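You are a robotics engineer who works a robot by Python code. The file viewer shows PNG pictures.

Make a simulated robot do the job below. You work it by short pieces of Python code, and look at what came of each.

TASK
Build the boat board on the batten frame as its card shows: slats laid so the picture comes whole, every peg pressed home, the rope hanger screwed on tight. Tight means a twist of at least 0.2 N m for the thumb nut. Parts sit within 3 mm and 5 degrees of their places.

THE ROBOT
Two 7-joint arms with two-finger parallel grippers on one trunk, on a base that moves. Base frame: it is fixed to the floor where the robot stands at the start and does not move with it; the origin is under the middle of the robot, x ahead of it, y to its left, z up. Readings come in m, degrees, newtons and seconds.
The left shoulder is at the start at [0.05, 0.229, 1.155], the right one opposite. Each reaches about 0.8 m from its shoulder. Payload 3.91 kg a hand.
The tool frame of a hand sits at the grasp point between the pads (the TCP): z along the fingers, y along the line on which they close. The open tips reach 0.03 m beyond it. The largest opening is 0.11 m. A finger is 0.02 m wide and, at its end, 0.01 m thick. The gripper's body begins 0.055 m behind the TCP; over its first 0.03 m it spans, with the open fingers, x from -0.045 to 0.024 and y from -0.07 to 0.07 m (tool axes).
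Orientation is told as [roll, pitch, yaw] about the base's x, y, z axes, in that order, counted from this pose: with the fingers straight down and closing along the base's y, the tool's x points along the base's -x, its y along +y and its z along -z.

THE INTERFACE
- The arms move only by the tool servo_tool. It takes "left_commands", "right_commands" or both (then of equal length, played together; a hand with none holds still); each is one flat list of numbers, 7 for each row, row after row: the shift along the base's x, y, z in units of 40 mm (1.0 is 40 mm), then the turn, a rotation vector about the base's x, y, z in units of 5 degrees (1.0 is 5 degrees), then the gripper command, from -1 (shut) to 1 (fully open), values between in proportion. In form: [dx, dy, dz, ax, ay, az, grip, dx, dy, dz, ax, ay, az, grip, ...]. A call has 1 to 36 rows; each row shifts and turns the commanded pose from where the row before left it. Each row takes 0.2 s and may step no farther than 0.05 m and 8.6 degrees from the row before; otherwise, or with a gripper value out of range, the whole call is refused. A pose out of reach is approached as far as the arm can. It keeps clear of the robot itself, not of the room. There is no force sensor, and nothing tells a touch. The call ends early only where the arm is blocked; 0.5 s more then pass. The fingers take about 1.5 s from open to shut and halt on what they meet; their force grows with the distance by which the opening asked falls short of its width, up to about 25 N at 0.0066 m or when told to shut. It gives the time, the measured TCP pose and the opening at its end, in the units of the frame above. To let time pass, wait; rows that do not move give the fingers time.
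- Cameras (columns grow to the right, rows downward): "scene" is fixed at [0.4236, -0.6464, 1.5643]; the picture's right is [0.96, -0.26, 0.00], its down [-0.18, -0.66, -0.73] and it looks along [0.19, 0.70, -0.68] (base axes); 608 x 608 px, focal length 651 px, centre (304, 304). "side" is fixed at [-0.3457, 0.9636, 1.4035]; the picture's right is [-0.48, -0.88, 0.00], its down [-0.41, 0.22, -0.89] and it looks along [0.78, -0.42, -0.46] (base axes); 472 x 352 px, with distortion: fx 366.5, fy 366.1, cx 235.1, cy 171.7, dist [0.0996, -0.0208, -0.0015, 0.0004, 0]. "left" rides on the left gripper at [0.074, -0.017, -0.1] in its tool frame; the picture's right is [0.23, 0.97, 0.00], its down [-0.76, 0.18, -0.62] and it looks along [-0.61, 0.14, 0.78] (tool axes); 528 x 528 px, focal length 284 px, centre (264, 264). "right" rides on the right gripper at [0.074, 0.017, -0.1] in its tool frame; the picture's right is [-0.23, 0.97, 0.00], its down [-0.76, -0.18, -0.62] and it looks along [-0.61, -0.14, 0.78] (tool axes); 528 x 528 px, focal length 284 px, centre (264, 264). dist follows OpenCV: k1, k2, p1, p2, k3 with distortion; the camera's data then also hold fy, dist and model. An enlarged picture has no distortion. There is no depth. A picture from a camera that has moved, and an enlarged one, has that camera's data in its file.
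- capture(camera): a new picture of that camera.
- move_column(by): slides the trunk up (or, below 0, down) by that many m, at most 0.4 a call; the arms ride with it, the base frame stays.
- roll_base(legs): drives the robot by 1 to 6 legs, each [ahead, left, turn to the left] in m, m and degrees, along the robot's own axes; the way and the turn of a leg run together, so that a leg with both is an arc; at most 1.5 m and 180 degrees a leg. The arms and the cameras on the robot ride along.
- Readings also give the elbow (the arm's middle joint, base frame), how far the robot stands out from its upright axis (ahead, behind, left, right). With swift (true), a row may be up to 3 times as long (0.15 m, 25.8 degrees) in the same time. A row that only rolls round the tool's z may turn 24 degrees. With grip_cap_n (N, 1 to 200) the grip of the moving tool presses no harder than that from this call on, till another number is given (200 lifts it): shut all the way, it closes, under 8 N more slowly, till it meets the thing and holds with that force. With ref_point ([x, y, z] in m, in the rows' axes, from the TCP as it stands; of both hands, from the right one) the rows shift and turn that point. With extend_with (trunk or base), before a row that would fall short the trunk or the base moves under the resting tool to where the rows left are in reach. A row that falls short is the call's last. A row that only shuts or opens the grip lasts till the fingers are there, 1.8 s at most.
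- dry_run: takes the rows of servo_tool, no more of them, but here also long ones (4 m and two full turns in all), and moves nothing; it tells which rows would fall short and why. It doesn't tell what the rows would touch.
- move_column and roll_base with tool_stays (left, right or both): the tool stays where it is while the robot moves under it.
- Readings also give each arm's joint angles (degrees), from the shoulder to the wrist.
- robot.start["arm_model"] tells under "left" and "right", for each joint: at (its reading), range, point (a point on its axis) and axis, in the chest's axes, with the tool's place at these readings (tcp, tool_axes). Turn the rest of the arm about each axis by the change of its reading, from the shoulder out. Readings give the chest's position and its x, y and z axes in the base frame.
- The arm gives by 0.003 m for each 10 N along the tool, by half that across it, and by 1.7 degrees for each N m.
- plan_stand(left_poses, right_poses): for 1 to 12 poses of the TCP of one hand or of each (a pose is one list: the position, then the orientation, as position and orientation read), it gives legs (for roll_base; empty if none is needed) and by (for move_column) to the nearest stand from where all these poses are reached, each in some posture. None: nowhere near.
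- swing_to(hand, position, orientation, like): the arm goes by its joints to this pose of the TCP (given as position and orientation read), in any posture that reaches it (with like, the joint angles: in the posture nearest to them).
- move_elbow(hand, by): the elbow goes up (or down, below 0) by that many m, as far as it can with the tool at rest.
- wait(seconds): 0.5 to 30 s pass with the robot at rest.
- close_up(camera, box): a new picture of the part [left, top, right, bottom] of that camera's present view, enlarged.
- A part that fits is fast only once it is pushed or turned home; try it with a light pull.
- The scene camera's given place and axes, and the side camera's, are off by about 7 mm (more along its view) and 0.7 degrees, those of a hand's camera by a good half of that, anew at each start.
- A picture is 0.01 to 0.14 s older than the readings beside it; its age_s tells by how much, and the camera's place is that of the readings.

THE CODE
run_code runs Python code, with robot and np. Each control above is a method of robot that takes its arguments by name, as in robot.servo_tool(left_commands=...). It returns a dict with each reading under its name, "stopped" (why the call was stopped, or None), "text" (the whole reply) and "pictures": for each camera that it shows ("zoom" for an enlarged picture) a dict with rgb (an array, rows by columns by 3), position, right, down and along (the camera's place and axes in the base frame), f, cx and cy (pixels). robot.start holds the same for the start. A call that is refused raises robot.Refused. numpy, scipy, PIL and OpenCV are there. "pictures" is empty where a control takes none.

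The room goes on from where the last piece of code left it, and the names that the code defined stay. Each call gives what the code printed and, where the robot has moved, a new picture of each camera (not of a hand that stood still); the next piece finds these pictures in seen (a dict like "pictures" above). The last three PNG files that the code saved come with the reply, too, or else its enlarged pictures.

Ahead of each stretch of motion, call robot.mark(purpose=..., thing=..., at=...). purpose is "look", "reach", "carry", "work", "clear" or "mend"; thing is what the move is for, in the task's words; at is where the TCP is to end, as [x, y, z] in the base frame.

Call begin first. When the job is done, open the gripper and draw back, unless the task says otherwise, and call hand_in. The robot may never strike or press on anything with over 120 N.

Request:
begin()

```text
The code runs in /workdir/runs/start0.
time_s: 0.0
left_position: [0.417, 0.2377, 1.0936]
left_orientation: [0.1, 0.1, 0.0]
left_finger_gap: 0.1102
left_joint angles: [99.9, 53.8, -78.1, 108.4, -77.8, 106.8, -123.0]
left_elbow: [0.246, 0.4683, 1.1913]
right_position: [0.3345, -0.1083, 1.0717]
right_orientation: [0.1, 0.0, -0.1]
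right_finger_gap: 0.1098
right_joint angles: [85.7, 33.3, -63.0, 122.7, -79.2, 112.6, -89.3]
right_elbow: [0.3186, -0.3835, 1.1449]
trunk travel left (down, up): [-0.375, 0.128]
robot x, y, heading: [0.0038, -0.0009, -0.0]
stands out: [0.464, 0.295, 0.534, 0.453]
chest position: [0.0001, 0.0, 1.1547]
chest axes: [[1.0, 0.0, 0.0], [0.0, 1.0, 0.0], [0.0, 0.0, 1.0]]
at 0 s; pictures: scene, right, left, side
```

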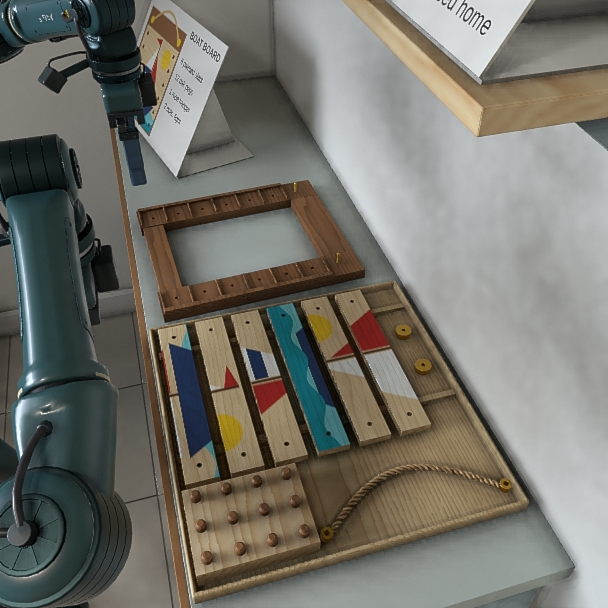

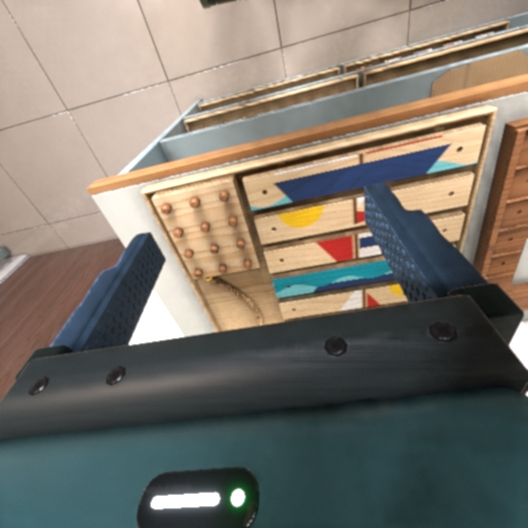

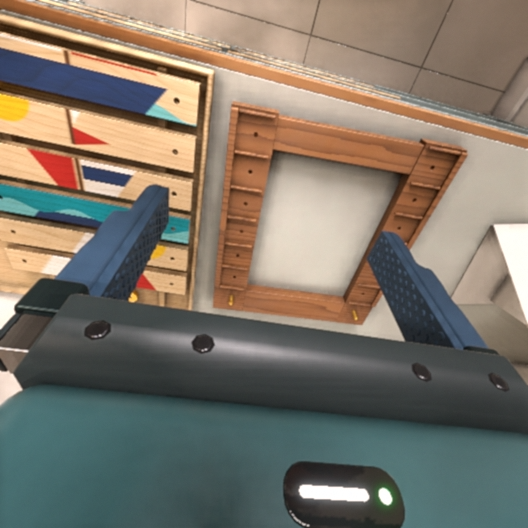

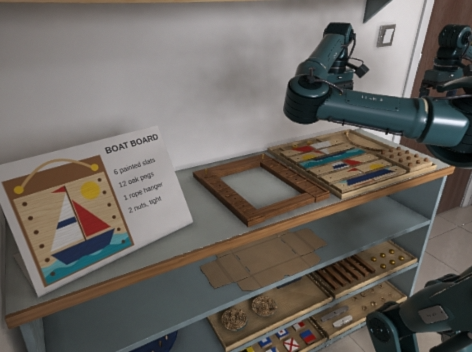

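```python
from PIL import Image
import cv2, json
print(robot.start.keys())
print({k:v for k,v in robot.start.items() if k not in('pictures','text')})
for c,p in robot.start['pictures'].items():
    print(c,{k:v for k,v in p.items() if k!='rgb'})
def save(p,name):
    Image.fromarray(p['rgb']).save(name)
Z={}
def zoom(cam,box,name):
    r=robot.close_up(camera=cam,box=box)
    p=r['pictures']['zoom']; Z[name]=p; save(p,name+'.png'); return p
p=zoom('side',[0,115,200,315],'card')
print({k:v for k,v in p.items() if k!='rgb'},p['rgb'].shape)
zoom('scene',[140,270,440,570],'tray')
zoom('scene',[125,130,375,380],'frame')
```

```text
dict_keys(['stopped', 'text', 'time_s', 'left_position', 'left_orientation', 'left_finger_gap', 'left_joint angles', 'left_elbow', 'right_position', 'right_orientation', 'right_finger_gap', 'right_joint angles', 'right_elbow', 'trunk travel left (down, up)', 'robot x, y, heading', 'stands out', 'chest position', 'chest axes', 'pictures', 'arm_model'])
{'stopped': None, 'time_s': 0.0, 'left_position': [0.417, 0.2377, 1.0936], 'left_orientation': [0.1, 0.1, 0.0], 'left_finger_gap': 0.1102, 'left_joint angles': [99.9, 53.8, -78.1, 108.4, -77.8, 106.8, -123.0], 'left_elbow': [0.246, 0.4683, 1.1913], 'right_position': [0.3345, -0.1083, 1.0717], 'right_orientation': [0.1, 0.0, -0.1], 'right_finger_gap': 0.1098, 'right_joint angles': [85.7, 33.3, -63.0, 122.7, -79.2, 112.6, -89.3], 'right_elbow': [0.3186, -0.3835, 1.1449], 'trunk travel left (down, up)': [-0.375, 0.128], 'robot x, y, heading': [0.0038, -0.0009, -0.0], 'stands out': [0.464, 0.295, 0.534, 0.453], 'chest position': [0.0001, 0.0, 1.1547], 'chest axes': [[1.0, 0.0, 0.0], [0.0, 1.0, 0.0], [0.0, 0.0, 1.0]], 'arm_model': {'left': {'at': [99.87, 53.85, -78.13, 108.41, -77.77, 106.76, -122.98], 'range':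 [[-66.0, 170.0], [-23.0, 147.0], [-147.0, 147.0], [2.0, 144.0], [-164.0, 164.0], [-115.0, 115.0], [-172.0, 172.0]], 'point': [[0.05, 0.1646, 0.0], [0.05, 0.229, 0.0], [0.1041, 0.3041, 0.0094], [0.245, 0.4678, 0.0381], [0.3108, 0.4024, 0.0699], [0.4173, 0.2386, 0.1288], [0.4173, 0.2386, 0.0738]], 'axis': [[0.0, -1.0, 0.0], [-0.1713, 0.0, 0.9852], [-0.5812, -0.8075, -0.1011], [0.3313, -0.1213, -0.9357], [-0.5217, 0.8027, -0.2888], [0.8385, 0.5449, -0.0002], [-0.0001, 0.0005, 1.0]], 'slides': [False, False, False, False, False, False, False], 'tcp': [0.4173, 0.2385, -0.0612], 'tool_axes': [[-1.0, -0.0006, -0.0001], [-0.0006, 1.0, -0.0005], [0.0001, -0.0005, -1.0]]}, 'right': {'at': [85.69, 33.31, -62.97, 122.69, -79.23, 112.6, -89.3], 'range': [[-66.0, 170.0], [-23.0, 147.0], [-147.0, 147.0], [2.0, 144.0], [-164.0, 164.0], [-115.0, 115.0], [-172.0, 172.0]], 'point': [[0.05, -0.1646, 0.0], [0.05, -0.229, 0.0], [0.1275, -0.2801, -0.0058], [0.3188, -0.3843, -0.0111], [0.3374, -0.2969, 0.0292], [0.3352, -0.1086, 0.1076], [0.3351, -0.1086, 0.0526]], 'axis': [[0.0, -1.0, 0.0], [-0.0751, 0.0, -0.9972], [0.8334, -0.5491, -0.0628], [-0.182, -0.3799, 0.907], [-0.0109, 0.9231, 0.3844], [-0.9999, -0.012, 0.0004], [-0.0004, 0.0002, -1.0]], 'slides': [False, False, False, False, False, False, False], 'tcp': [0.3351, -0.1086, -0.0824], 'tool_axes': [[-1.0, 0.0002, 0.0004], [0.0002, 1.0, 0.0002], [-0.0004, 0.0002, -1.0]]}}}
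scene {'position': array([ 0.4236, -0.6464,  1.5643]), 'right': array([ 0.9643, -0.2649,  0.    ]), 'down': array([-0.1812, -0.6596, -0.7294]), 'along': array([ 0.1933,  0.7033, -0.6841]), 'f': 650.9, 'cx': 304.0, 'cy': 304.0, 'age_s': 0.107}
right {'position': array([ 0.2619, -0.0906,  1.1728]), 'right': array([0.2293, 0.9734, 0.    ]), 'down': array([ 0.7622, -0.1796,  0.6219]), 'along': array([ 0.6054, -0.1426, -0.7831]), 'f': 283.5, 'cx': 264.0, 'cy': 264.0, 'age_s': 0.022}
left {'position': array([0.3414, 0.2219, 1.1935]), 'right': array([-0.2275,  0.9738, -0.0027]), 'down': array([0.7616, 0.1797, 0.6227]), 'along': array([ 0.6069,  0.1396, -0.7825]), 'f': 283.5, 'cx': 264.0, 'cy': 264.0, 'age_s': 0.049}
side {'position': array([-0.3457,  0.9636,  1.4035]), 'right': array([-0.4796, -0.8775,  0.    ]), 'down': array([-0.407 ,  0.2225, -0.8859]), 'along': array([ 0.7774, -0.4249, -0.4639]), 'f': 366.5, 'cx': 235.1, 'cy': 171.7, 'fy': 366.1, 'dist': array([ 0.0996, -0.0208, -0.0015,  0.0004,  0.    ]), 'model': 'radial', 'age_s': 0.083}
{'position': array([-0.3457,  0.9636,  1.4035]), 'right': array([-0.4796, -0.8775,  0.    ]), 'down': array([-0.407 ,  0.2225, -0.8859]), 'along': array([ 0.7774, -0.4249, -0.4639]), 'f': 649.1, 'cx': 422.7, 'cy': 100.0, 'age_s': 0.083} (351, 472, 3)
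at 0 s; pictures: card.png, tray.png, frame.png
```

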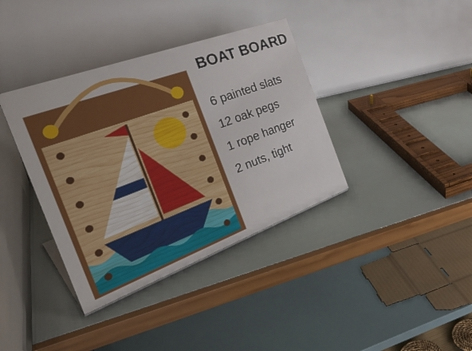

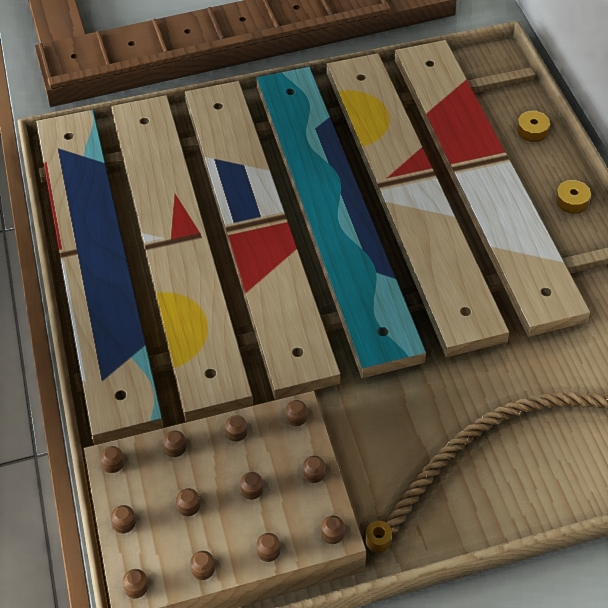

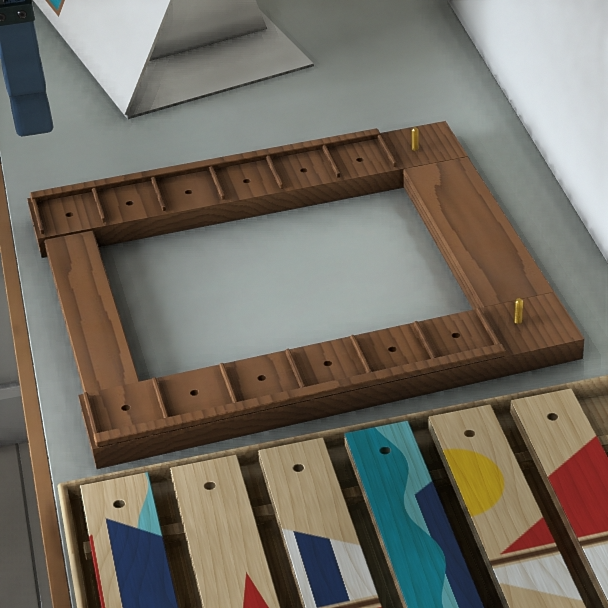

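```python
zoom('side',[0,150,140,295],'card2')
zoom('scene',[340,0,608,150],'sign')
zoom('scene',[300,420,540,580],'rope')
```

```text
at 0 s; pictures: card2.png, sign.png, rope.png
```

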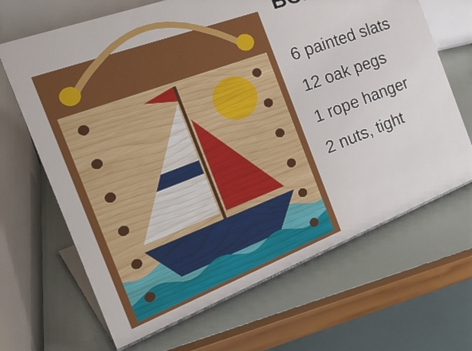

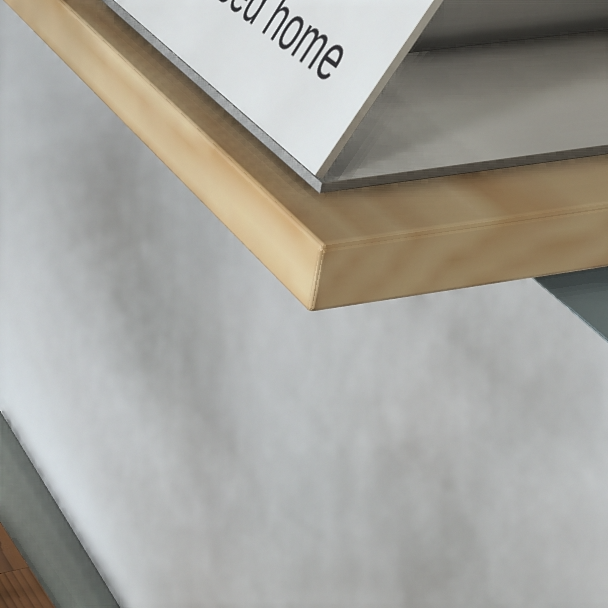

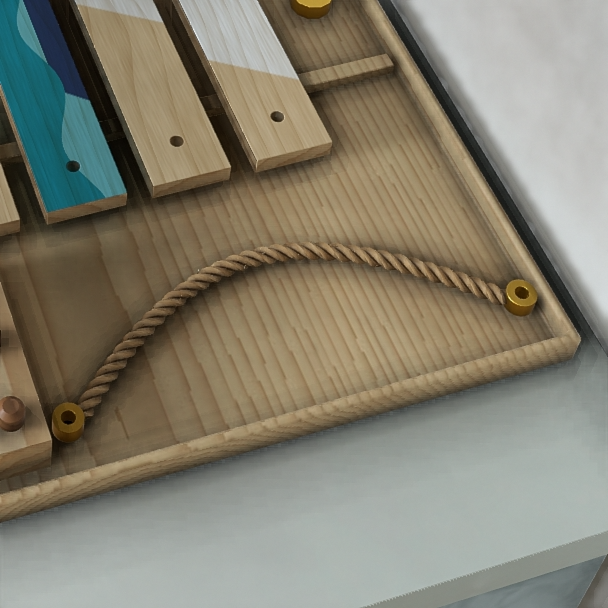

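```python
zoom('scene',[180,455,340,595],'pegs')
zoom('scene',[360,295,460,395],'nuts')
zoom('scene',[270,175,375,280],'studs')
```

```text
at 0 s; pictures: pegs.png, nuts.png, studs.png
```

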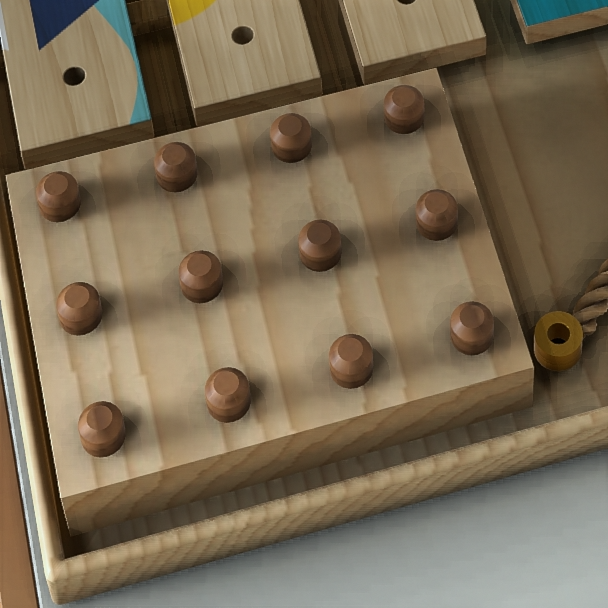

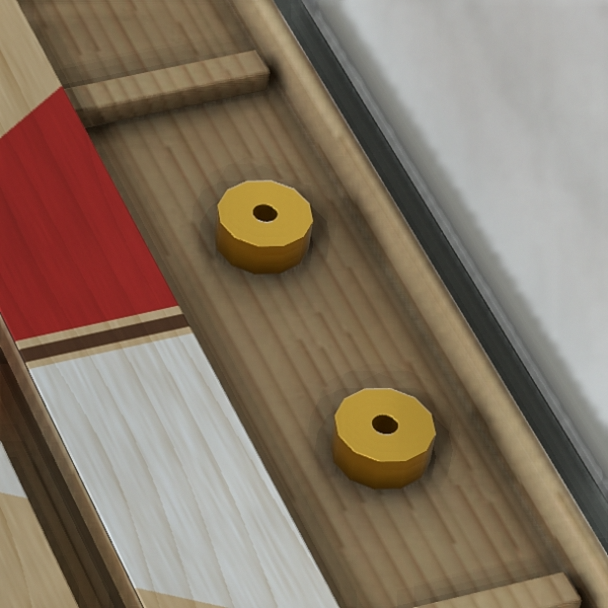

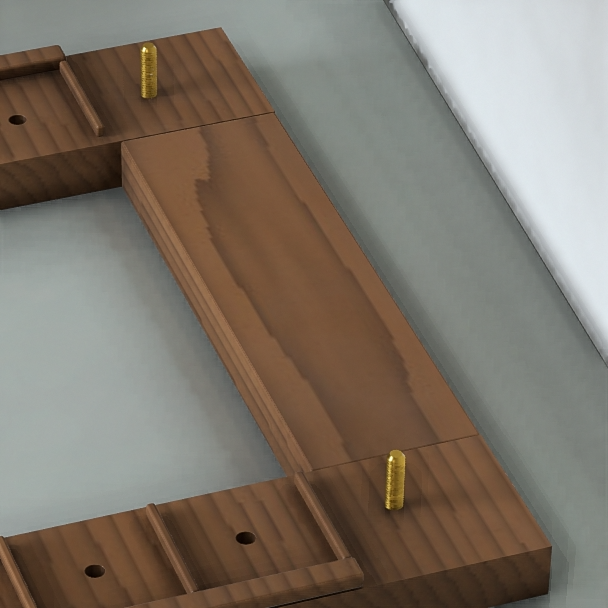

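```python
zoom('left',[205,85,475,355],'L0frame')
zoom('left',[0,40,240,280],'L0tray')
zoom('right',[130,150,300,320],'R0pegs')
```

```text
at 0 s; pictures: L0frame.png, L0tray.png, R0pegs.png
```

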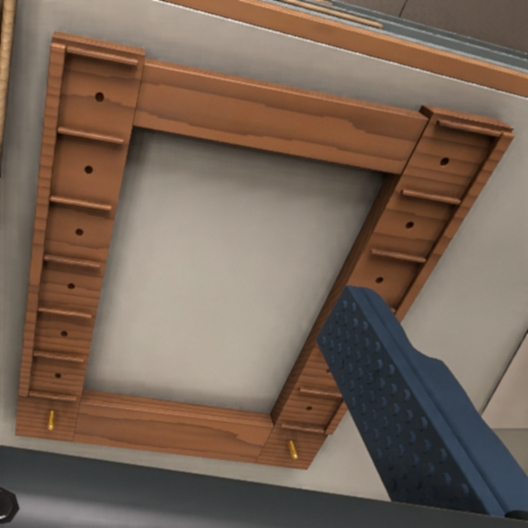

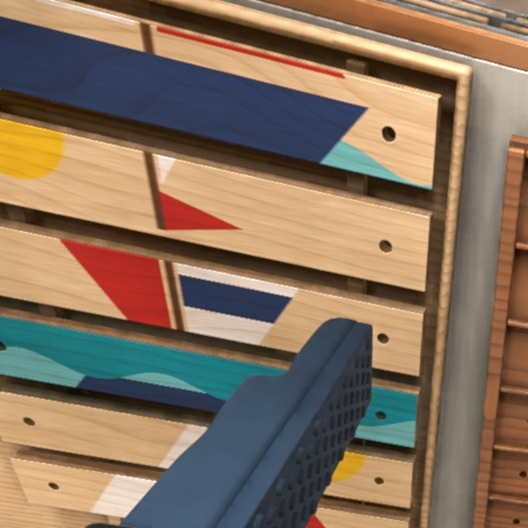

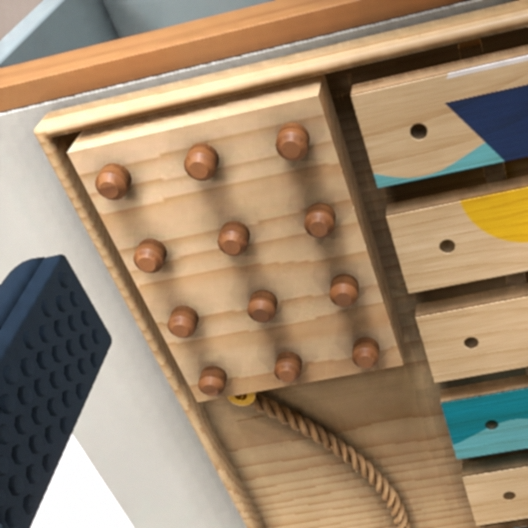

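```python
zoom('side',[185,135,345,235],'S0frame')
zoom('side',[260,115,450,215],'S0tray')
zoom('right',[240,80,528,340],'R0slats')
for k,p in Z.items(): print(k,p['rgb'].shape,p['f'],p['cx'],p['cy'])
```

```text
card (351, 472, 3) 649.1 422.7 100.0
tray (608, 608, 3) 1319.2 332.4 68.9
frame (608, 608, 3) 1583.1 435.3 423.2
card2 (351, 472, 3) 898.1 584.9 52.7
sign (608, 608, 3) 1476.7 -81.7 689.7
rope (608, 608, 3) 1649.0 10.1 -162.1
pegs (608, 608, 3) 2473.5 471.2 -535.8
nuts (608, 608, 3) 3957.7 -340.5 54.7
studs (608, 608, 3) 3769.2 196.9 747.0
L0frame (528, 528, 3) 554.3 115.4 350.0
L0tray (528, 528, 3) 623.6 580.8 492.8
R0pegs (528, 528, 3) 880.4 416.2 354.1
S0frame (351, 472, 3) 1088.7 148.4 135.9
S0tray (351, 472, 3) 941.9 -64.0 192.3
R0slats (528, 528, 3) 519.7 44.0 363.0
at 0 s; pictures: S0frame.png, S0tray.png, R0slats.png
```

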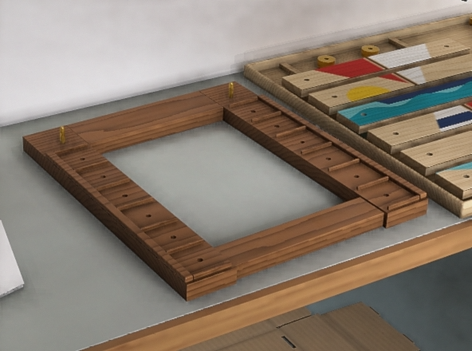

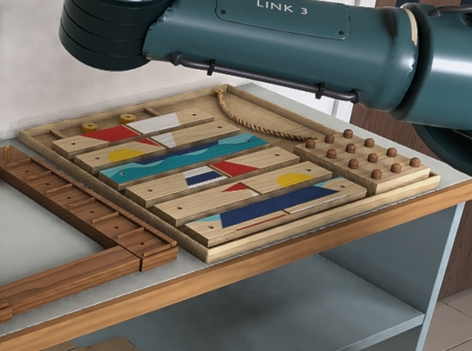

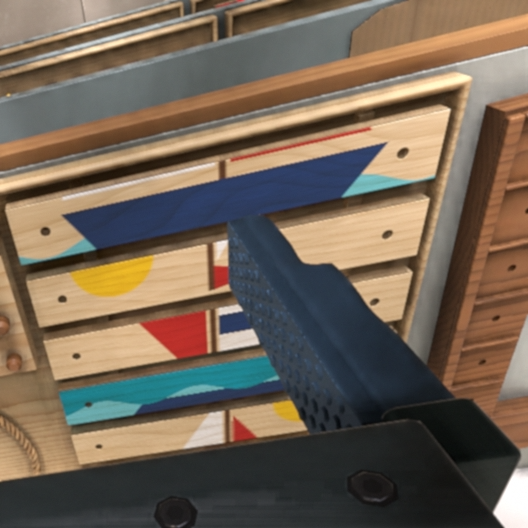

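```python
from scipy.optimize import least_squares
from scipy.spatial.transform import Rotation as Rot
from scipy import ndimage as ndi
def blob(p,uv,r=8):
    g=p['rgb'].astype(float).mean(2)
    u,v=uv
    for it in range(3):
        x0,y0=int(round(u)),int(round(v))
        ys,xs=np.mgrid[max(0,y0-r):min(g.shape[0],y0+r+1),max(0,x0-r):min(g.shape[1],x0+r+1)]
        w=g[ys,xs]; d=np.hypot(xs-u,ys-v)
        bg=np.median(w[(d>r*0.75)&(d<=r)]); mn=np.percentile(w[d<r*0.7],4)
        t=np.clip((bg-w)/(bg-mn+1e-6),0,1); t=np.clip((t-0.3)/0.3,0,1)*(d<=r)
        lab,n=ndi.label(t>0)
        if n==0: return np.array(uv,float)+0.5
        k=np.argmax(ndi.sum(t,lab,range(1,n+1)))+1
        t=t*(lab==k)
        u,v=(t*xs).sum()/t.sum(),(t*ys).sum()/t.sum()
    return np.array([u,v])+0.5   # pixel centres at +0.5
obs=[]
def add(img,cam,d,r=None):
    for k,uv in d.items():
        q=blob(Z[img],uv,r) if r else np.array(uv,float)+0.5
        obs.append((img,cam,k,q))
add('tray','scene',dict(s1L=(68,136),s2L=(144,121),s3L=(218,106),s4L=(290,92),s5L=(361,77),s6L=(430,63),s1R=(120,395),s2R=(210,373),s3R=(297,352),s4R=(382,331),s5R=(465,311),s6R=(546,292)),10)
add('frame','scene',dict(f0L=(69,214),f1L=(129,203),f2L=(188,192),f3L=(246,181),f4L=(303,170),f5L=(359,159),f0R=(125,408),f1R=(194,393),f2R=(261,378),f3R=(327,363),f4R=(392,349),f5R=(456,335)),7)
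add('L0frame','left',dict(f0R=(99,97),f1R=(88,169),f2R=(79,232),f3R=(71,286),f4R=(64,333),f5R=(58,375),f0L=(444,161),f1L=(409,225),f2L=(379,280),f5L=(308,408)),7)
add('L0tray','left',dict(s1L=(389,134),s2L=(385,246),s3L=(383,338),s4L=(381,415),s5L=(379,481),s5R=(29,421),s6R=(53,485)),11)
add('R0pegs','right',dict(s1R=(419,131),s2R=(447,246),s3R=(471,342),s4R=(492,425),s5R=(509,495)),13)
add('R0slats','right',dict(s1L=(402,153),s2L=(387,234),s3L=(375,301),f2R=(512,267),f3R=(496,317),f4R=(482,361)),8)
add('S0frame','side',dict(f0L=(174,238),f1L=(149,216),f0R=(355,185),f1R=(326,167),f2R=(301,151)),4)
add('S0tray','side',dict(s1L=(212,227),s2L=(180,206),s3L=(151,188),s5L=(95,156),s6L=(72,143),s1R=(341,185),s2R=(307,168)),4)
# peg tops
pg_scene={'p00':(58,183),'p10':(175,153),'p20':(291,124),'p30':(405,96),'p01':(78,294),'p11':(200,262),'p21':(320,231),'p31':(438,201),'p02':(100,415),'p12':(227,380),'p22':(351,347),'p32':(473,314)}
pg_r={'p00':(294,138),'p10':(321,216),'p20':(345,287),'p30':(367,351),'p01':(199,157),'p11':(232,235),'p21':(262,303),'p31':(288,366),'p02':(108,178),'p12':(147,253),'p22':(180,319),'p32':(209,379)}
add('pegs','scene',pg_scene); add('R0pegs','right',pg_r)
def axes(p): return np.array([p['right'],p['down'],p['along']])
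cams=['scene','side','left','right']
def proj(p,X,c=None):
    A=axes(p); pos=np.array(p['position'])
    X=np.asarray(X,float)
    q=(X-pos)@A.T
    if c is not None:
        q=Rot.from_rotvec(c[3:]).apply(q-c[:3])
    return np.stack([p['cx']+p['f']*q[...,0]/q[...,2],p['cy']+p['f']*q[...,1]/q[...,2]],-1)
def ray(p,uv,c=None):
    A=axes(p); pos=np.array(p['position'],float)
    d=np.array([(uv[0]-p['cx'])/p['f'],(uv[1]-p['cy'])/p['f'],1.])
    if c is not None:
        d=Rot.from_rotvec(c[3:]).inv().apply(d); pos=pos+c[:3]@A
    d=d@A
    return pos,d/np.linalg.norm(d)
def onz(p,uv,z,c=None):
    o,d=ray(p,uv,c); return o+d*(z-o[2])/d[2]
names=sorted({o[2] for o in obs})
X0={}
for o in obs:
    X0.setdefault(o[2],onz(Z[o[0]],o[3],0.88))
grp={n:n[0] for n in names}
def unpack(x):
    C={c:x[6*i:6*i+6] for i,c in enumerate(cams)}
    zz=dict(s=x[24],f=x[25],p=x[26])
    P={n:np.r_[x[27+2*i:29+2*i],zz[n[0]]] for i,n in enumerate(names)}
    return C,P
def res(x):
    C,P=unpack(x); r=[]
    for img,cam,k,uv in obs:
        s=0.6 if k[0]!='p' else 1.5
        r+=list((proj(Z[img],P[k],C[cam])-uv)/s)
    for c in cams:
        f=1 if c in('scene','side') else 0.55
        r+=list(C[c][:3]/(0.005*f))+list(C[c][3:]/np.radians(0.5*f))
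    return np.array(r)
x0=np.r_[np.zeros(24),0.88,0.88,0.9,np.concatenate([X0[n][:2] for n in names])]
sol=least_squares(res,x0,loss='soft_l1')
C,P=unpack(sol.x)
np.set_printoptions(precision=4,suppress=True,linewidth=150)
for c in cams: print(c,C[c][:3],np.degrees(C[c][3:]))
for n in names: print(n,P[n])
for img,cam,k,uv in obs:
    e=proj(Z[img],P[k],C[cam])-uv
    if np.abs(e).max()>1: print(img,k,e)
cov=np.linalg.inv(sol.jac.T@sol.jac); print(np.sqrt(np.diag(cov))[24:33])
```

```text
scene [-0.0094 -0.0001 -0.0003] [-0.424  -0.9715 -0.7724]
side [ 0.0525  0.0654 -0.0046] [-2.833   1.7521  2.6028]
left [-0.0036  0.0026  0.    ] [ 0.0514  0.2473 -0.8777]
right [0.0042 0.0005 0.001 ] [-0.0908 -0.0915  0.0752]
f0L [0.4333 0.4836 0.7969]
f0R [0.4434 0.2312 0.7969]
f1L [0.4841 0.4862 0.7969]
f1R [0.4938 0.2332 0.7969]
f2L [0.5346 0.4881 0.7969]
f2R [0.5443 0.2353 0.7969]
f3L [0.5851 0.4905 0.7969]
f3R [0.5947 0.2372 0.7969]
f4L [0.6359 0.4925 0.7969]
f4R [0.6452 0.2393 0.7969]
f5L [0.6863 0.4943 0.7969]
f5R [0.696  0.2413 0.7969]
p00 [ 0.4101 -0.1742  0.8182]
p01 [ 0.4094 -0.2166  0.8182]
p02 [ 0.4092 -0.2593  0.8182]
p10 [ 0.4501 -0.1742  0.8182]
p11 [ 0.4499 -0.2167  0.8182]
p12 [ 0.4497 -0.2592  0.8182]
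p20 [ 0.4908 -0.1744  0.8182]
p21 [ 0.4905 -0.2168  0.8182]
p22 [ 0.4901 -0.2595  0.8182]
p30 [ 0.5315 -0.1747  0.8182]
p31 [ 0.5313 -0.2172  0.8182]
p32 [ 0.5308 -0.2599  0.8182]
s1L [0.4248 0.1291 0.8027]
s1R [ 0.4252 -0.1232  0.8027]
s2L [0.4863 0.129  0.8027]
s2R [ 0.4865 -0.123   0.8027]
s3L [0.5478 0.1288 0.8027]
s3R [ 0.5468 -0.1229  0.8027]
s4L [0.6094 0.1286 0.8027]
s4R [ 0.608  -0.123   0.8027]
s5L [0.6711 0.1282 0.8027]
s5R [ 0.6695 -0.1236  0.8027]
s6L [0.7327 0.1277 0.8027]
s6R [ 0.7311 -0.1244  0.8027]
tray s1R [ 3.8041 -0.9198]
tray s2R [ 3.0967 -1.3001]
tray s3R [ 1.1334 -1.4002]
tray s4R [ 0.077  -1.4476]
R0pegs s3R [-0.405  -1.4486]
R0pegs s5R [-1.7319 -0.0613]
R0slats s1L [ 0.4435 -1.28  ]
S0frame f0L [-0.1956  1.0158]
S0frame f0R [15.5437  0.0101]
S0frame f1R [16.7183  0.4017]
S0frame f2R [16.6528 -0.0466]
S0tray s1L [-8.3334 -1.7554]
S0tray s2L [-6.7205 -1.467 ]
S0tray s3L [-5.2833 -1.2875]
S0tray s5L [-2.4399 -0.598 ]
S0tray s1R [0.0188 7.2707]
S0tray s2R [1.0984 7.718 ]
pegs p01 [-0.5214  1.2419]
pegs p11 [-0.6108  1.0282]
pegs p02 [0.2614 1.2018]
R0pegs p10 [0.6617 2.0586]
R0pegs p20 [0.6129 2.8732]
R0pegs p30 [-0.0298  3.043 ]
R0pegs p01 [2.0958 0.648 ]
R0pegs p11 [1.6455 1.0017]
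R0pegs p21 [0.5675 2.698 ]
R0pegs p31 [-0.0042  2.3258]
R0pegs p02 [ 2.2734 -0.6751]
R0pegs p12 [1.2265 0.4428]
R0pegs p22 [0.8991 2.012 ]
R0pegs p32 [1.3694 2.9106]
[0.0035 0.0036 0.0034 0.0033 0.0054 0.0028 0.0041 0.0034 0.0054]
at 0 s; pictures: none, as the robot has not moved
```

```python
for k in ['f0L','f1L','f2L','f0R','f1R','f2R','f3R']: print(k,proj(Z['S0frame'],P[k]))
for k in ['s1L','s2L','s3L','s1R','s2R']: print(k,proj(Z['S0tray'],P[k]))
ren={'f0L':'f1L','f1L':'f2L','f0R':'f1R','f1R':'f2R','f2R':'f3R'}
obs=[(a,b,ren[k] if a=='S0frame' else k,u) for a,b,k,u in obs]
sol=least_squares(res,x0,loss='soft_l1')
C,P=unpack(sol.x)
for c in cams: print(c,C[c][:3],np.degrees(C[c][3:]))
for n in names: print(n,P[n])
for img,cam,k,uv in obs:
    e=proj(Z[img],P[k],C[cam])-uv
    if np.abs(e).max()>1: print(img,k,e)
cov=np.linalg.inv(sol.jac.T@sol.jac); print(np.sqrt(np.diag(cov))[24:33])
```

```text
f0L [195.8336 249.2339]
f1L [168.6217 225.9962]
f2L [143.8202 204.2847]
f0R [386.9075 184.0013]
f1R [356.8584 164.9737]
f2R [328.5586 147.0537]
f3R [302.0169 130.1888]
s1L [213.2787 217.5183]
s2L [181.2938 198.1252]
s3L [151.6164 180.1288]
s1R [346.513  175.8895]
s2R [312.3598 159.5437]
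scene [-0.0059 -0.0038  0.0001] [-0.1805 -0.711  -0.3607]
side [ 0.001  -0.0007 -0.0112] [-0.5866 -0.0455  0.1905]
left [-0.0064 -0.001   0.0004] [ 0.1017  0.0776 -0.352 ]
right [0.0024 0.0009 0.0018] [-0.0025 -0.1848  0.483 ]
f0L [0.4289 0.4778 0.7969]
f0R [0.4412 0.2273 0.7969]
f1L [0.4793 0.4804 0.7969]
f1R [0.4912 0.2298 0.7969]
f2L [0.5295 0.4829 0.7969]
f2R [0.5416 0.2325 0.7969]
f3L [0.58   0.4859 0.7969]
f3R [0.5919 0.235  0.7969]
f4L [0.6306 0.4884 0.7969]
f4R [0.6423 0.2374 0.7969]
f5L [0.6806 0.4908 0.7969]
f5R [0.6929 0.2398 0.7969]
p00 [ 0.4111 -0.1764  0.8192]
p01 [ 0.4107 -0.2187  0.8192]
p02 [ 0.4108 -0.2613  0.8192]
p10 [ 0.451  -0.176   0.8192]
p11 [ 0.4511 -0.2184  0.8192]
p12 [ 0.4513 -0.2608  0.8192]
p20 [ 0.4916 -0.176   0.8192]
p21 [ 0.4917 -0.2182  0.8192]
p22 [ 0.4917 -0.2608  0.8192]
p30 [ 0.5323 -0.1759  0.8192]
p31 [ 0.5325 -0.2183  0.8192]
p32 [ 0.5324 -0.2608  0.8192]
s1L [0.4238 0.126  0.8034]
s1R [ 0.4255 -0.1253  0.8034]
s2L [0.4849 0.1263 0.8034]
s2R [ 0.4867 -0.1248  0.8034]
s3L [0.5462 0.1266 0.8034]
s3R [ 0.5472 -0.1242  0.8034]
s4L [0.6074 0.1269 0.8034]
s4R [ 0.6083 -0.1239  0.8034]
s5L [0.669  0.127  0.8034]
s5R [ 0.6699 -0.1238  0.8034]
s6L [0.7307 0.1272 0.8034]
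s6R [ 0.7314 -0.124   0.8034]
tray s1L [ 1.0724 -0.4445]
tray s1R [ 3.3786 -0.9302]
tray s2R [ 2.698  -1.0515]
tray s3R [ 1.1339 -1.1532]
tray s4R [ 0.0692 -1.0459]
R0pegs s1R [-0.5002 -1.0432]
R0pegs s3R [-0.3845 -1.4056]
R0pegs s5R [-1.127   0.0155]
S0frame f1R [ -0.0701 -11.0471]
S0frame f2R [ 0.706 -9.855]
S0frame f3R [ 0.4392 -9.5931]
pegs p01 [-0.6325  1.1855]
pegs p11 [-0.703   1.0492]
pegs p02 [0.1731 1.2105]
R0pegs p10 [0.5745 2.3349]
R0pegs p20 [0.6611 3.1776]
R0pegs p30 [0.1393 3.3501]
R0pegs p01 [1.9804 0.8268]
R0pegs p11 [1.7086 1.2123]
R0pegs p21 [0.7615 2.9469]
R0pegs p31 [0.3082 2.5647]
R0pegs p02 [ 2.3636 -0.5177]
R0pegs p12 [1.4714 0.6041]
R0pegs p22 [1.2859 2.1962]
R0pegs p32 [1.9344 3.0951]
[0.0032 0.0033 0.0032 0.0028 0.0048 0.0025 0.0038 0.0028 0.0049]
at 0 s; pictures: none, as the robot has not moved
```

```python
zoom('scene',[150,255,252,357],'pocketR')
zoom('scene',[130,175,232,277],'pocketL')
zoom('scene',[170,420,272,522],'slatend')
```

```text
at 0 s; pictures: pocketR.png, pocketL.png, slatend.png
```

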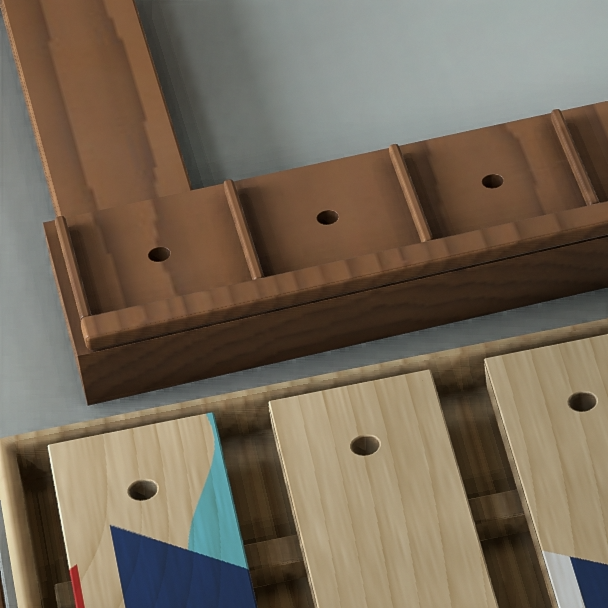

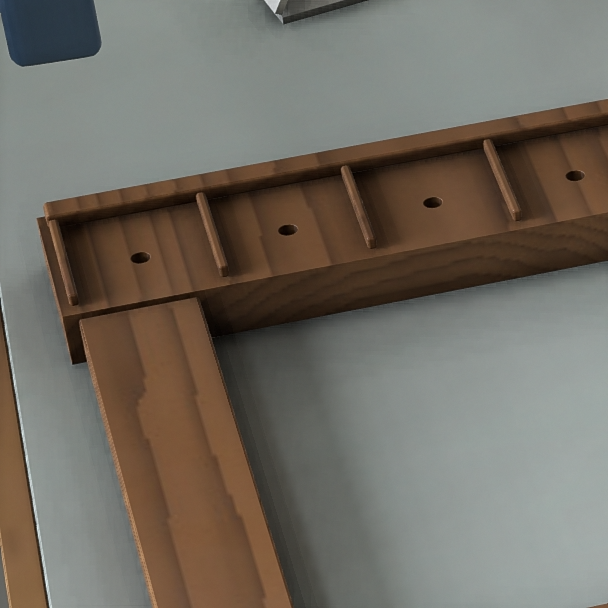

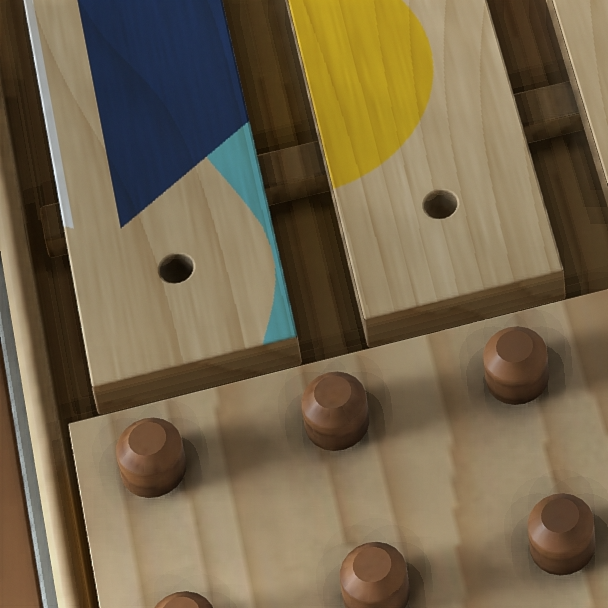

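```python
cs=C['scene']
def S(img,uv,z): return onz(Z[img],np.array(uv)+0.5,z,cs)
def hgt(img,top,bot,ztop=None,zbot=None,c=None):
    c=cs if c is None else c
    if ztop is not None:
        X=onz(Z[img],np.array(top)+.5,ztop,c); tgt=np.array(bot)+.5
    else:
        X=onz(Z[img],np.array(bot)+.5,zbot,c); tgt=np.array(top)+.5
    r=least_squares(lambda h:proj(Z[img],X+[0,0,h[0]],c)-tgt,[0.])
    return X,r.x[0],r.fun
zs,zf=0.8034,0.7969
print('slat1 corners',S('slatend',(93,387),zs),S('slatend',(297,337),zs),S('pocketR',(48,445),zs),S('pocketR',(212,412),zs))
print('slat2 corners',S('slatend',(365,319),zs),S('slatend',(563,270),zs),S('pocketR',(270,402),zs),S('pocketR',(430,370),zs))
print('holes',S('slatend',(176,268),zs),S('slatend',(440,204),zs),S('pocketR',(143,490),zs),S('pocketR',(365,445),zs))
print('hole dia',S('slatend',(422,206),zs)-S('slatend',(458,202),zs), S('pocketR',(316,218),zf)-S('pocketR',(338,216),zf))
print('slat thick',hgt('slatend',(93,387),(98,415),ztop=zs),hgt('slatend',(365,319),(368,347),ztop=zs),hgt('rope',(258,160),(257,172),ztop=zs))
print('batten',hgt('pocketR',(78,355),(87,404),ztop=zf),hgt('studs',(552,546),(549,591),ztop=zf))
print('stud',hgt('studs',(397,453),(394,505),zbot=zf),hgt('studs',(148,44),(149,94),zbot=zf))
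print('stud dia',S('studs',(386,500),zf)-S('studs',(404,498),zf))
print('rib',hgt('pocketL',(221,263),(224,275),zbot=zf))
print('ribs L',[S('pocketL',u,zf) for u in [(74,305),(225,275),(371,248),(517,220)]])
print('stop L inner',S('pocketL',(280,198),zf),'hole',S('pocketL',(288,230),zf))
print('block',hgt('pegs',(62,497),(70,531),ztop=0.803))
print('nuts',S('nuts',(265,213),0.795),S('nuts',(385,424),0.795),S('nuts',(217,215),0.795)-S('nuts',(313,215),0.795),hgt('nuts',(265,246),(264,273),ztop=.795))
print('eyes',S('rope',(68,417),0.795),S('rope',(521,293),0.795),S('pegs',(534,335),0.795)-S('pegs',(583,335),0.795),hgt('pegs',(558,353),(556,374),ztop=.795))
print('peg dia',S('slatend',(116,458),.812)-S('slatend',(185,458),.812),S('slatend',(130,438),.819)-S('slatend',(166,438),.819))
```

```text
slat1 corners [ 0.4007 -0.1509  0.8034] [ 0.4466 -0.1508  0.8034] [0.4005 0.15   0.8034] [0.446  0.1505 0.8034]
slat2 corners [ 0.4622 -0.1505  0.8034] [ 0.5082 -0.1503  0.8034] [0.4622 0.15   0.8034] [0.5077 0.1504 0.8034]
holes [ 0.4235 -0.1255  0.8034] [ 0.485  -0.1253  0.8034] [0.4234 0.1255 0.8034] [0.4847 0.126  0.8034]
hole dia [-0.0082  0.0012  0.    ] [-0.0064  0.0009  0.    ]
slat thick (array([ 0.4007, -0.1509,  0.8034]), np.float64(-0.011379222980850107), array([ 1.4192, -0.3142])) (array([ 0.4622, -0.1505,  0.8034]), np.float64(-0.011378388715282536), array([ 0.9565, -0.1246])) (array([ 0.7095, -0.1496,  0.8034]), np.float64(-0.011138632825678858), array([-0.9337, -0.1665]))
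batten (array([0.4129, 0.1908, 0.7969]), np.float64(-0.019496394238228205), array([ 0.99  , -0.1973])) (array([0.7858, 0.2095, 0.7969]), np.float64(-0.018715055869988922), array([-0.5959, -0.053 ]))
stud (array([0.7439, 0.2428, 0.7969]), np.float64(0.021429851326526115), array([0.0472, 0.0024])) (array([0.7321, 0.4937, 0.7969]), np.float64(0.02154203668090466), array([ 1.0872, -0.0059]))
stud dia [-0.0059  0.0006  0.    ]
rib (array([0.4556, 0.4596, 0.7969]), np.float64(0.005109951481314276), array([ 1.1942, -0.2027]))
ribs L [array([0.4053, 0.4562, 0.7969]), array([0.4559, 0.4595, 0.7969]), array([0.5056, 0.4616, 0.7969]), array([0.5563, 0.4643, 0.7969])]
stop L inner [0.48   0.4996 0.7969] hole [0.48   0.4798 0.7969]
block (array([ 0.3947, -0.2758,  0.803 ]), np.float64(-0.024165969202562688), array([ 0.4425, -0.1077]))
nuts [0.7939 0.0456 0.795 ] [ 0.7941 -0.0348  0.795 ] [-0.0254  0.0072  0.    ] (array([0.789 , 0.0339, 0.795 ]), np.float64(-0.010341074491012667), array([-2.6884, -0.417 ]))
eyes [ 0.5618 -0.2626  0.795 ] [ 0.814  -0.2621  0.795 ] [-0.0157  0.0045  0.    ] (array([ 0.5596, -0.2693,  0.795 ]), np.float64(-0.014426186047121687), array([1.0275, 0.0592]))
peg dia [-0.0143  0.0041  0.    ] [-0.0074  0.0021  0.    ]
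at 0 s; pictures: none, as the robot has not moved
```

```python
sp=robot.start['pictures']
Z['scene0']=sp['scene'];Z['left0']=sp['left'];Z['right0']=sp['right']
zt=0.778
print('back edge',[S('scene0',u,zt) for u in [(275,78),(390,262),(575,568)]],S('studs',(607,365),zt),S('rope',(607,400),zt))
print('front edge',[S('scene0',u,zt) for u in [(118,190),(150,430),(178,600)]])
print('base bit',onz(sp['right'],(225,5),0.1),onz(sp['right'],(225,5),0.25))
print('tray rim',hgt('pegs',(52,568),(56,600),zbot=zt))
zoom('side',[340,230,472,352],'base')
zoom('side',[300,0,472,130],'shelf')
zoom('right',[160,0,300,140],'base2')
for poses in ([[0.744,0.243,0.84,0,0,0],[0.732,0.494,0.84,0,0,0]],[[0.794,0.045,0.815,0,0,0],[0.794,-0.035,0.815,0,0,0],[0.744,0.243,0.84,0,0,0],[0.732,0.494,0.84,0,0,0]],[[0.731,0,0.83,0,0,90],[0.424,0,0.83,0,0,90],[0.435,0.353,0.83,0,0,90],[0.687,0.365,0.83,0,0,90]]):
    print(robot.plan_stand(left_poses=poses)['text'])
```

```text
back edge [array([0.8391, 1.0909, 0.778 ]), array([0.848 , 0.2365, 0.778 ]), array([ 0.8469, -0.3842,  0.778 ])] [0.8465 0.3166 0.778 ] [ 0.8344 -0.3219  0.778 ]
front edge [array([0.3682, 0.63  , 0.778 ]), array([ 0.364 , -0.0301,  0.778 ]), array([ 0.3685, -0.2874,  0.778 ])]
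base bit [ 0.1647 -0.1799  0.1   ] [ 0.1783 -0.1674  0.25  ]
tray rim (array([ 0.3868, -0.2958,  0.778 ]), np.float64(0.022759137845816447), array([-3.9703,  1.0475]))
legs: [[0.0, 0.225, 0.0], [0.0, 0.0, -60.0]]
by: -0.1
legs: None
by: None
legs: [[0.0, 0.075, 0.0], [0.0, 0.0, -60.0]]
by: -0.1
at 0 s; pictures: scene, side, base.png, shelf.png, base2.png
```

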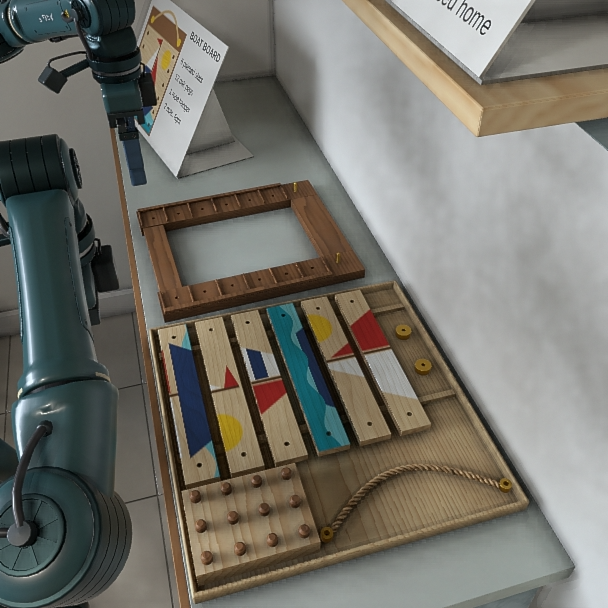

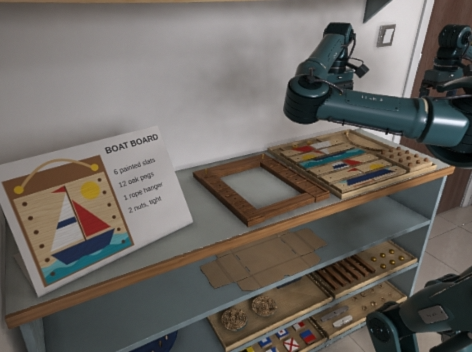

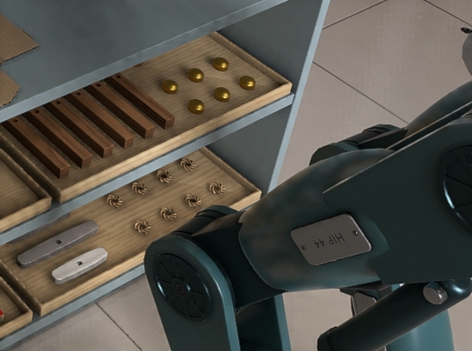

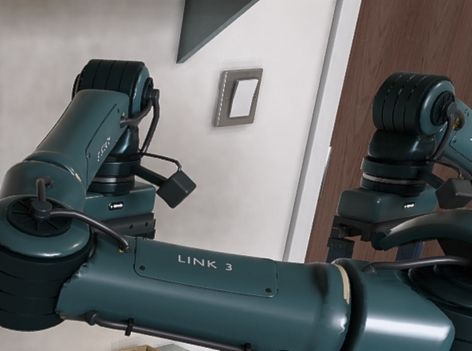

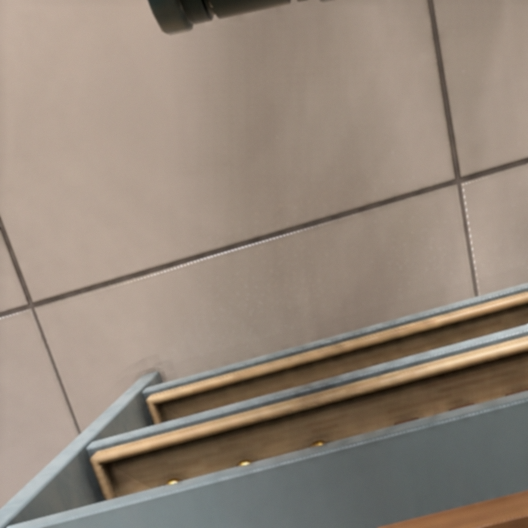

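```python
AM=robot.start['arm_model']
def fk_chest(h,q):
    m=AM[h]; R=np.eye(3); t=np.zeros(3); pts=[];axs=[]
    for i in range(7):
        a=np.array(m['axis'][i]); a/=np.linalg.norm(a); p=np.array(m['point'][i])
        pts.append(R@p+t); axs.append(R@a)
        Ri=Rot.from_rotvec(a*np.radians(q[i]-m['at'][i])).as_matrix()
        t=t+R@(p-Ri@p); R=R@Ri
    T=np.array(m['tool_axes']).T
    return R@np.array(m['tcp'])+t,R@T,np.array(pts),np.array(axs)
R0=np.diag([-1.,1,-1])
def Rof(o): return Rot.from_euler('xyz',o,degrees=True).as_matrix()@R0
def stand(bx,by,hd,zc): return np.array([bx,by,zc]),Rot.from_euler('z',hd,degrees=True).as_matrix()
def fk(h,q,st):
    p,R,pts,axs=fk_chest(h,q); return st[1]@p+st[0],st[1]@R,pts@st[1].T+st[0]
def ik(h,pos,R,st,q0,w=0.0002):
    lo,hi=np.array(AM[h]['range']).T
    def f(q):
        p,Rr,_=fk(h,q,st)
        return np.r_[(p-pos),0.2*Rot.from_matrix(Rr@R.T).as_rotvec(),w*np.radians(q-q0)*5]
    r=least_squares(f,np.clip(q0,lo+1.1,hi-1.1),bounds=(lo+1,hi-1))
    return r.x,np.linalg.norm(r.fun[:6])
p=Z['base']
for u in [(146,265),(190,235)]:
    o,d=ray(p,u,C['side']); 
    for y in (0.12,0.17,0.22): print(u,o+d*(y-o[1])/d[1])
o,d=ray(Z['shelf'],(178,62),C['side']); print('bracket tip',o+d*(0.85-o[0])/d[0])
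o,d=ray(Z['sign'],(535,278),cs); print('bracket top',o+d*(0.85-o[0])/d[0])
print('card corners',S('scene0',(178,177),zt),S('scene0',(254,155),zt))
for x in (0.62,0.66,0.70,0.74,0.78,0.82):
    print(x,robot.plan_stand(left_poses=[[x,0.229,0.83,0,0,0]])['text'].replace('\n',' '))
for x in (0.62,0.66,0.70,0.74):
    print('both',x,robot.plan_stand(left_poses=[[x,0.229,0.83,0,0,0]],right_poses=[[x,-0.229,0.83,0,0,0]])['text'].replace('\n',' '))
```

```text
(146, 265) [0.2389 0.12   0.35  ]
(146, 265) [0.2039 0.17   0.4125]
(146, 265) [0.1688 0.22   0.475 ]
(190, 235) [0.1925 0.12   0.4449]
(190, 235) [0.1603 0.17   0.5018]
(190, 235) [0.128  0.22   0.5587]
bracket tip [ 0.85   -0.2916  1.2526]
bracket top [ 0.85   -0.139   1.2553]
card corners [0.5016 0.647  0.778 ] [0.6871 0.6943 0.778 ]
0.62 legs: [[0.0, 0.0, -30.0]] by: 0.0
0.66 legs: [[0.0, 0.0, -60.0]] by: 0.0
0.7 legs: [[0.0, 0.075, 0.0], [0.0, 0.0, -60.0]] by: -0.1
0.74 legs: [[0.0, 0.075, 0.0], [0.0, 0.0, -60.0]] by: -0.1
0.78 legs: [[0.0, 0.075, 0.0], [0.0, 0.0, -60.0]] by: -0.1
0.82 legs: None by: None
both 0.62 legs: [] by: -0.1
both 0.66 legs: None by: None
both 0.7 legs: None by: None
both 0.74 legs: None by: None
at 0 s; pictures: scene, side
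```

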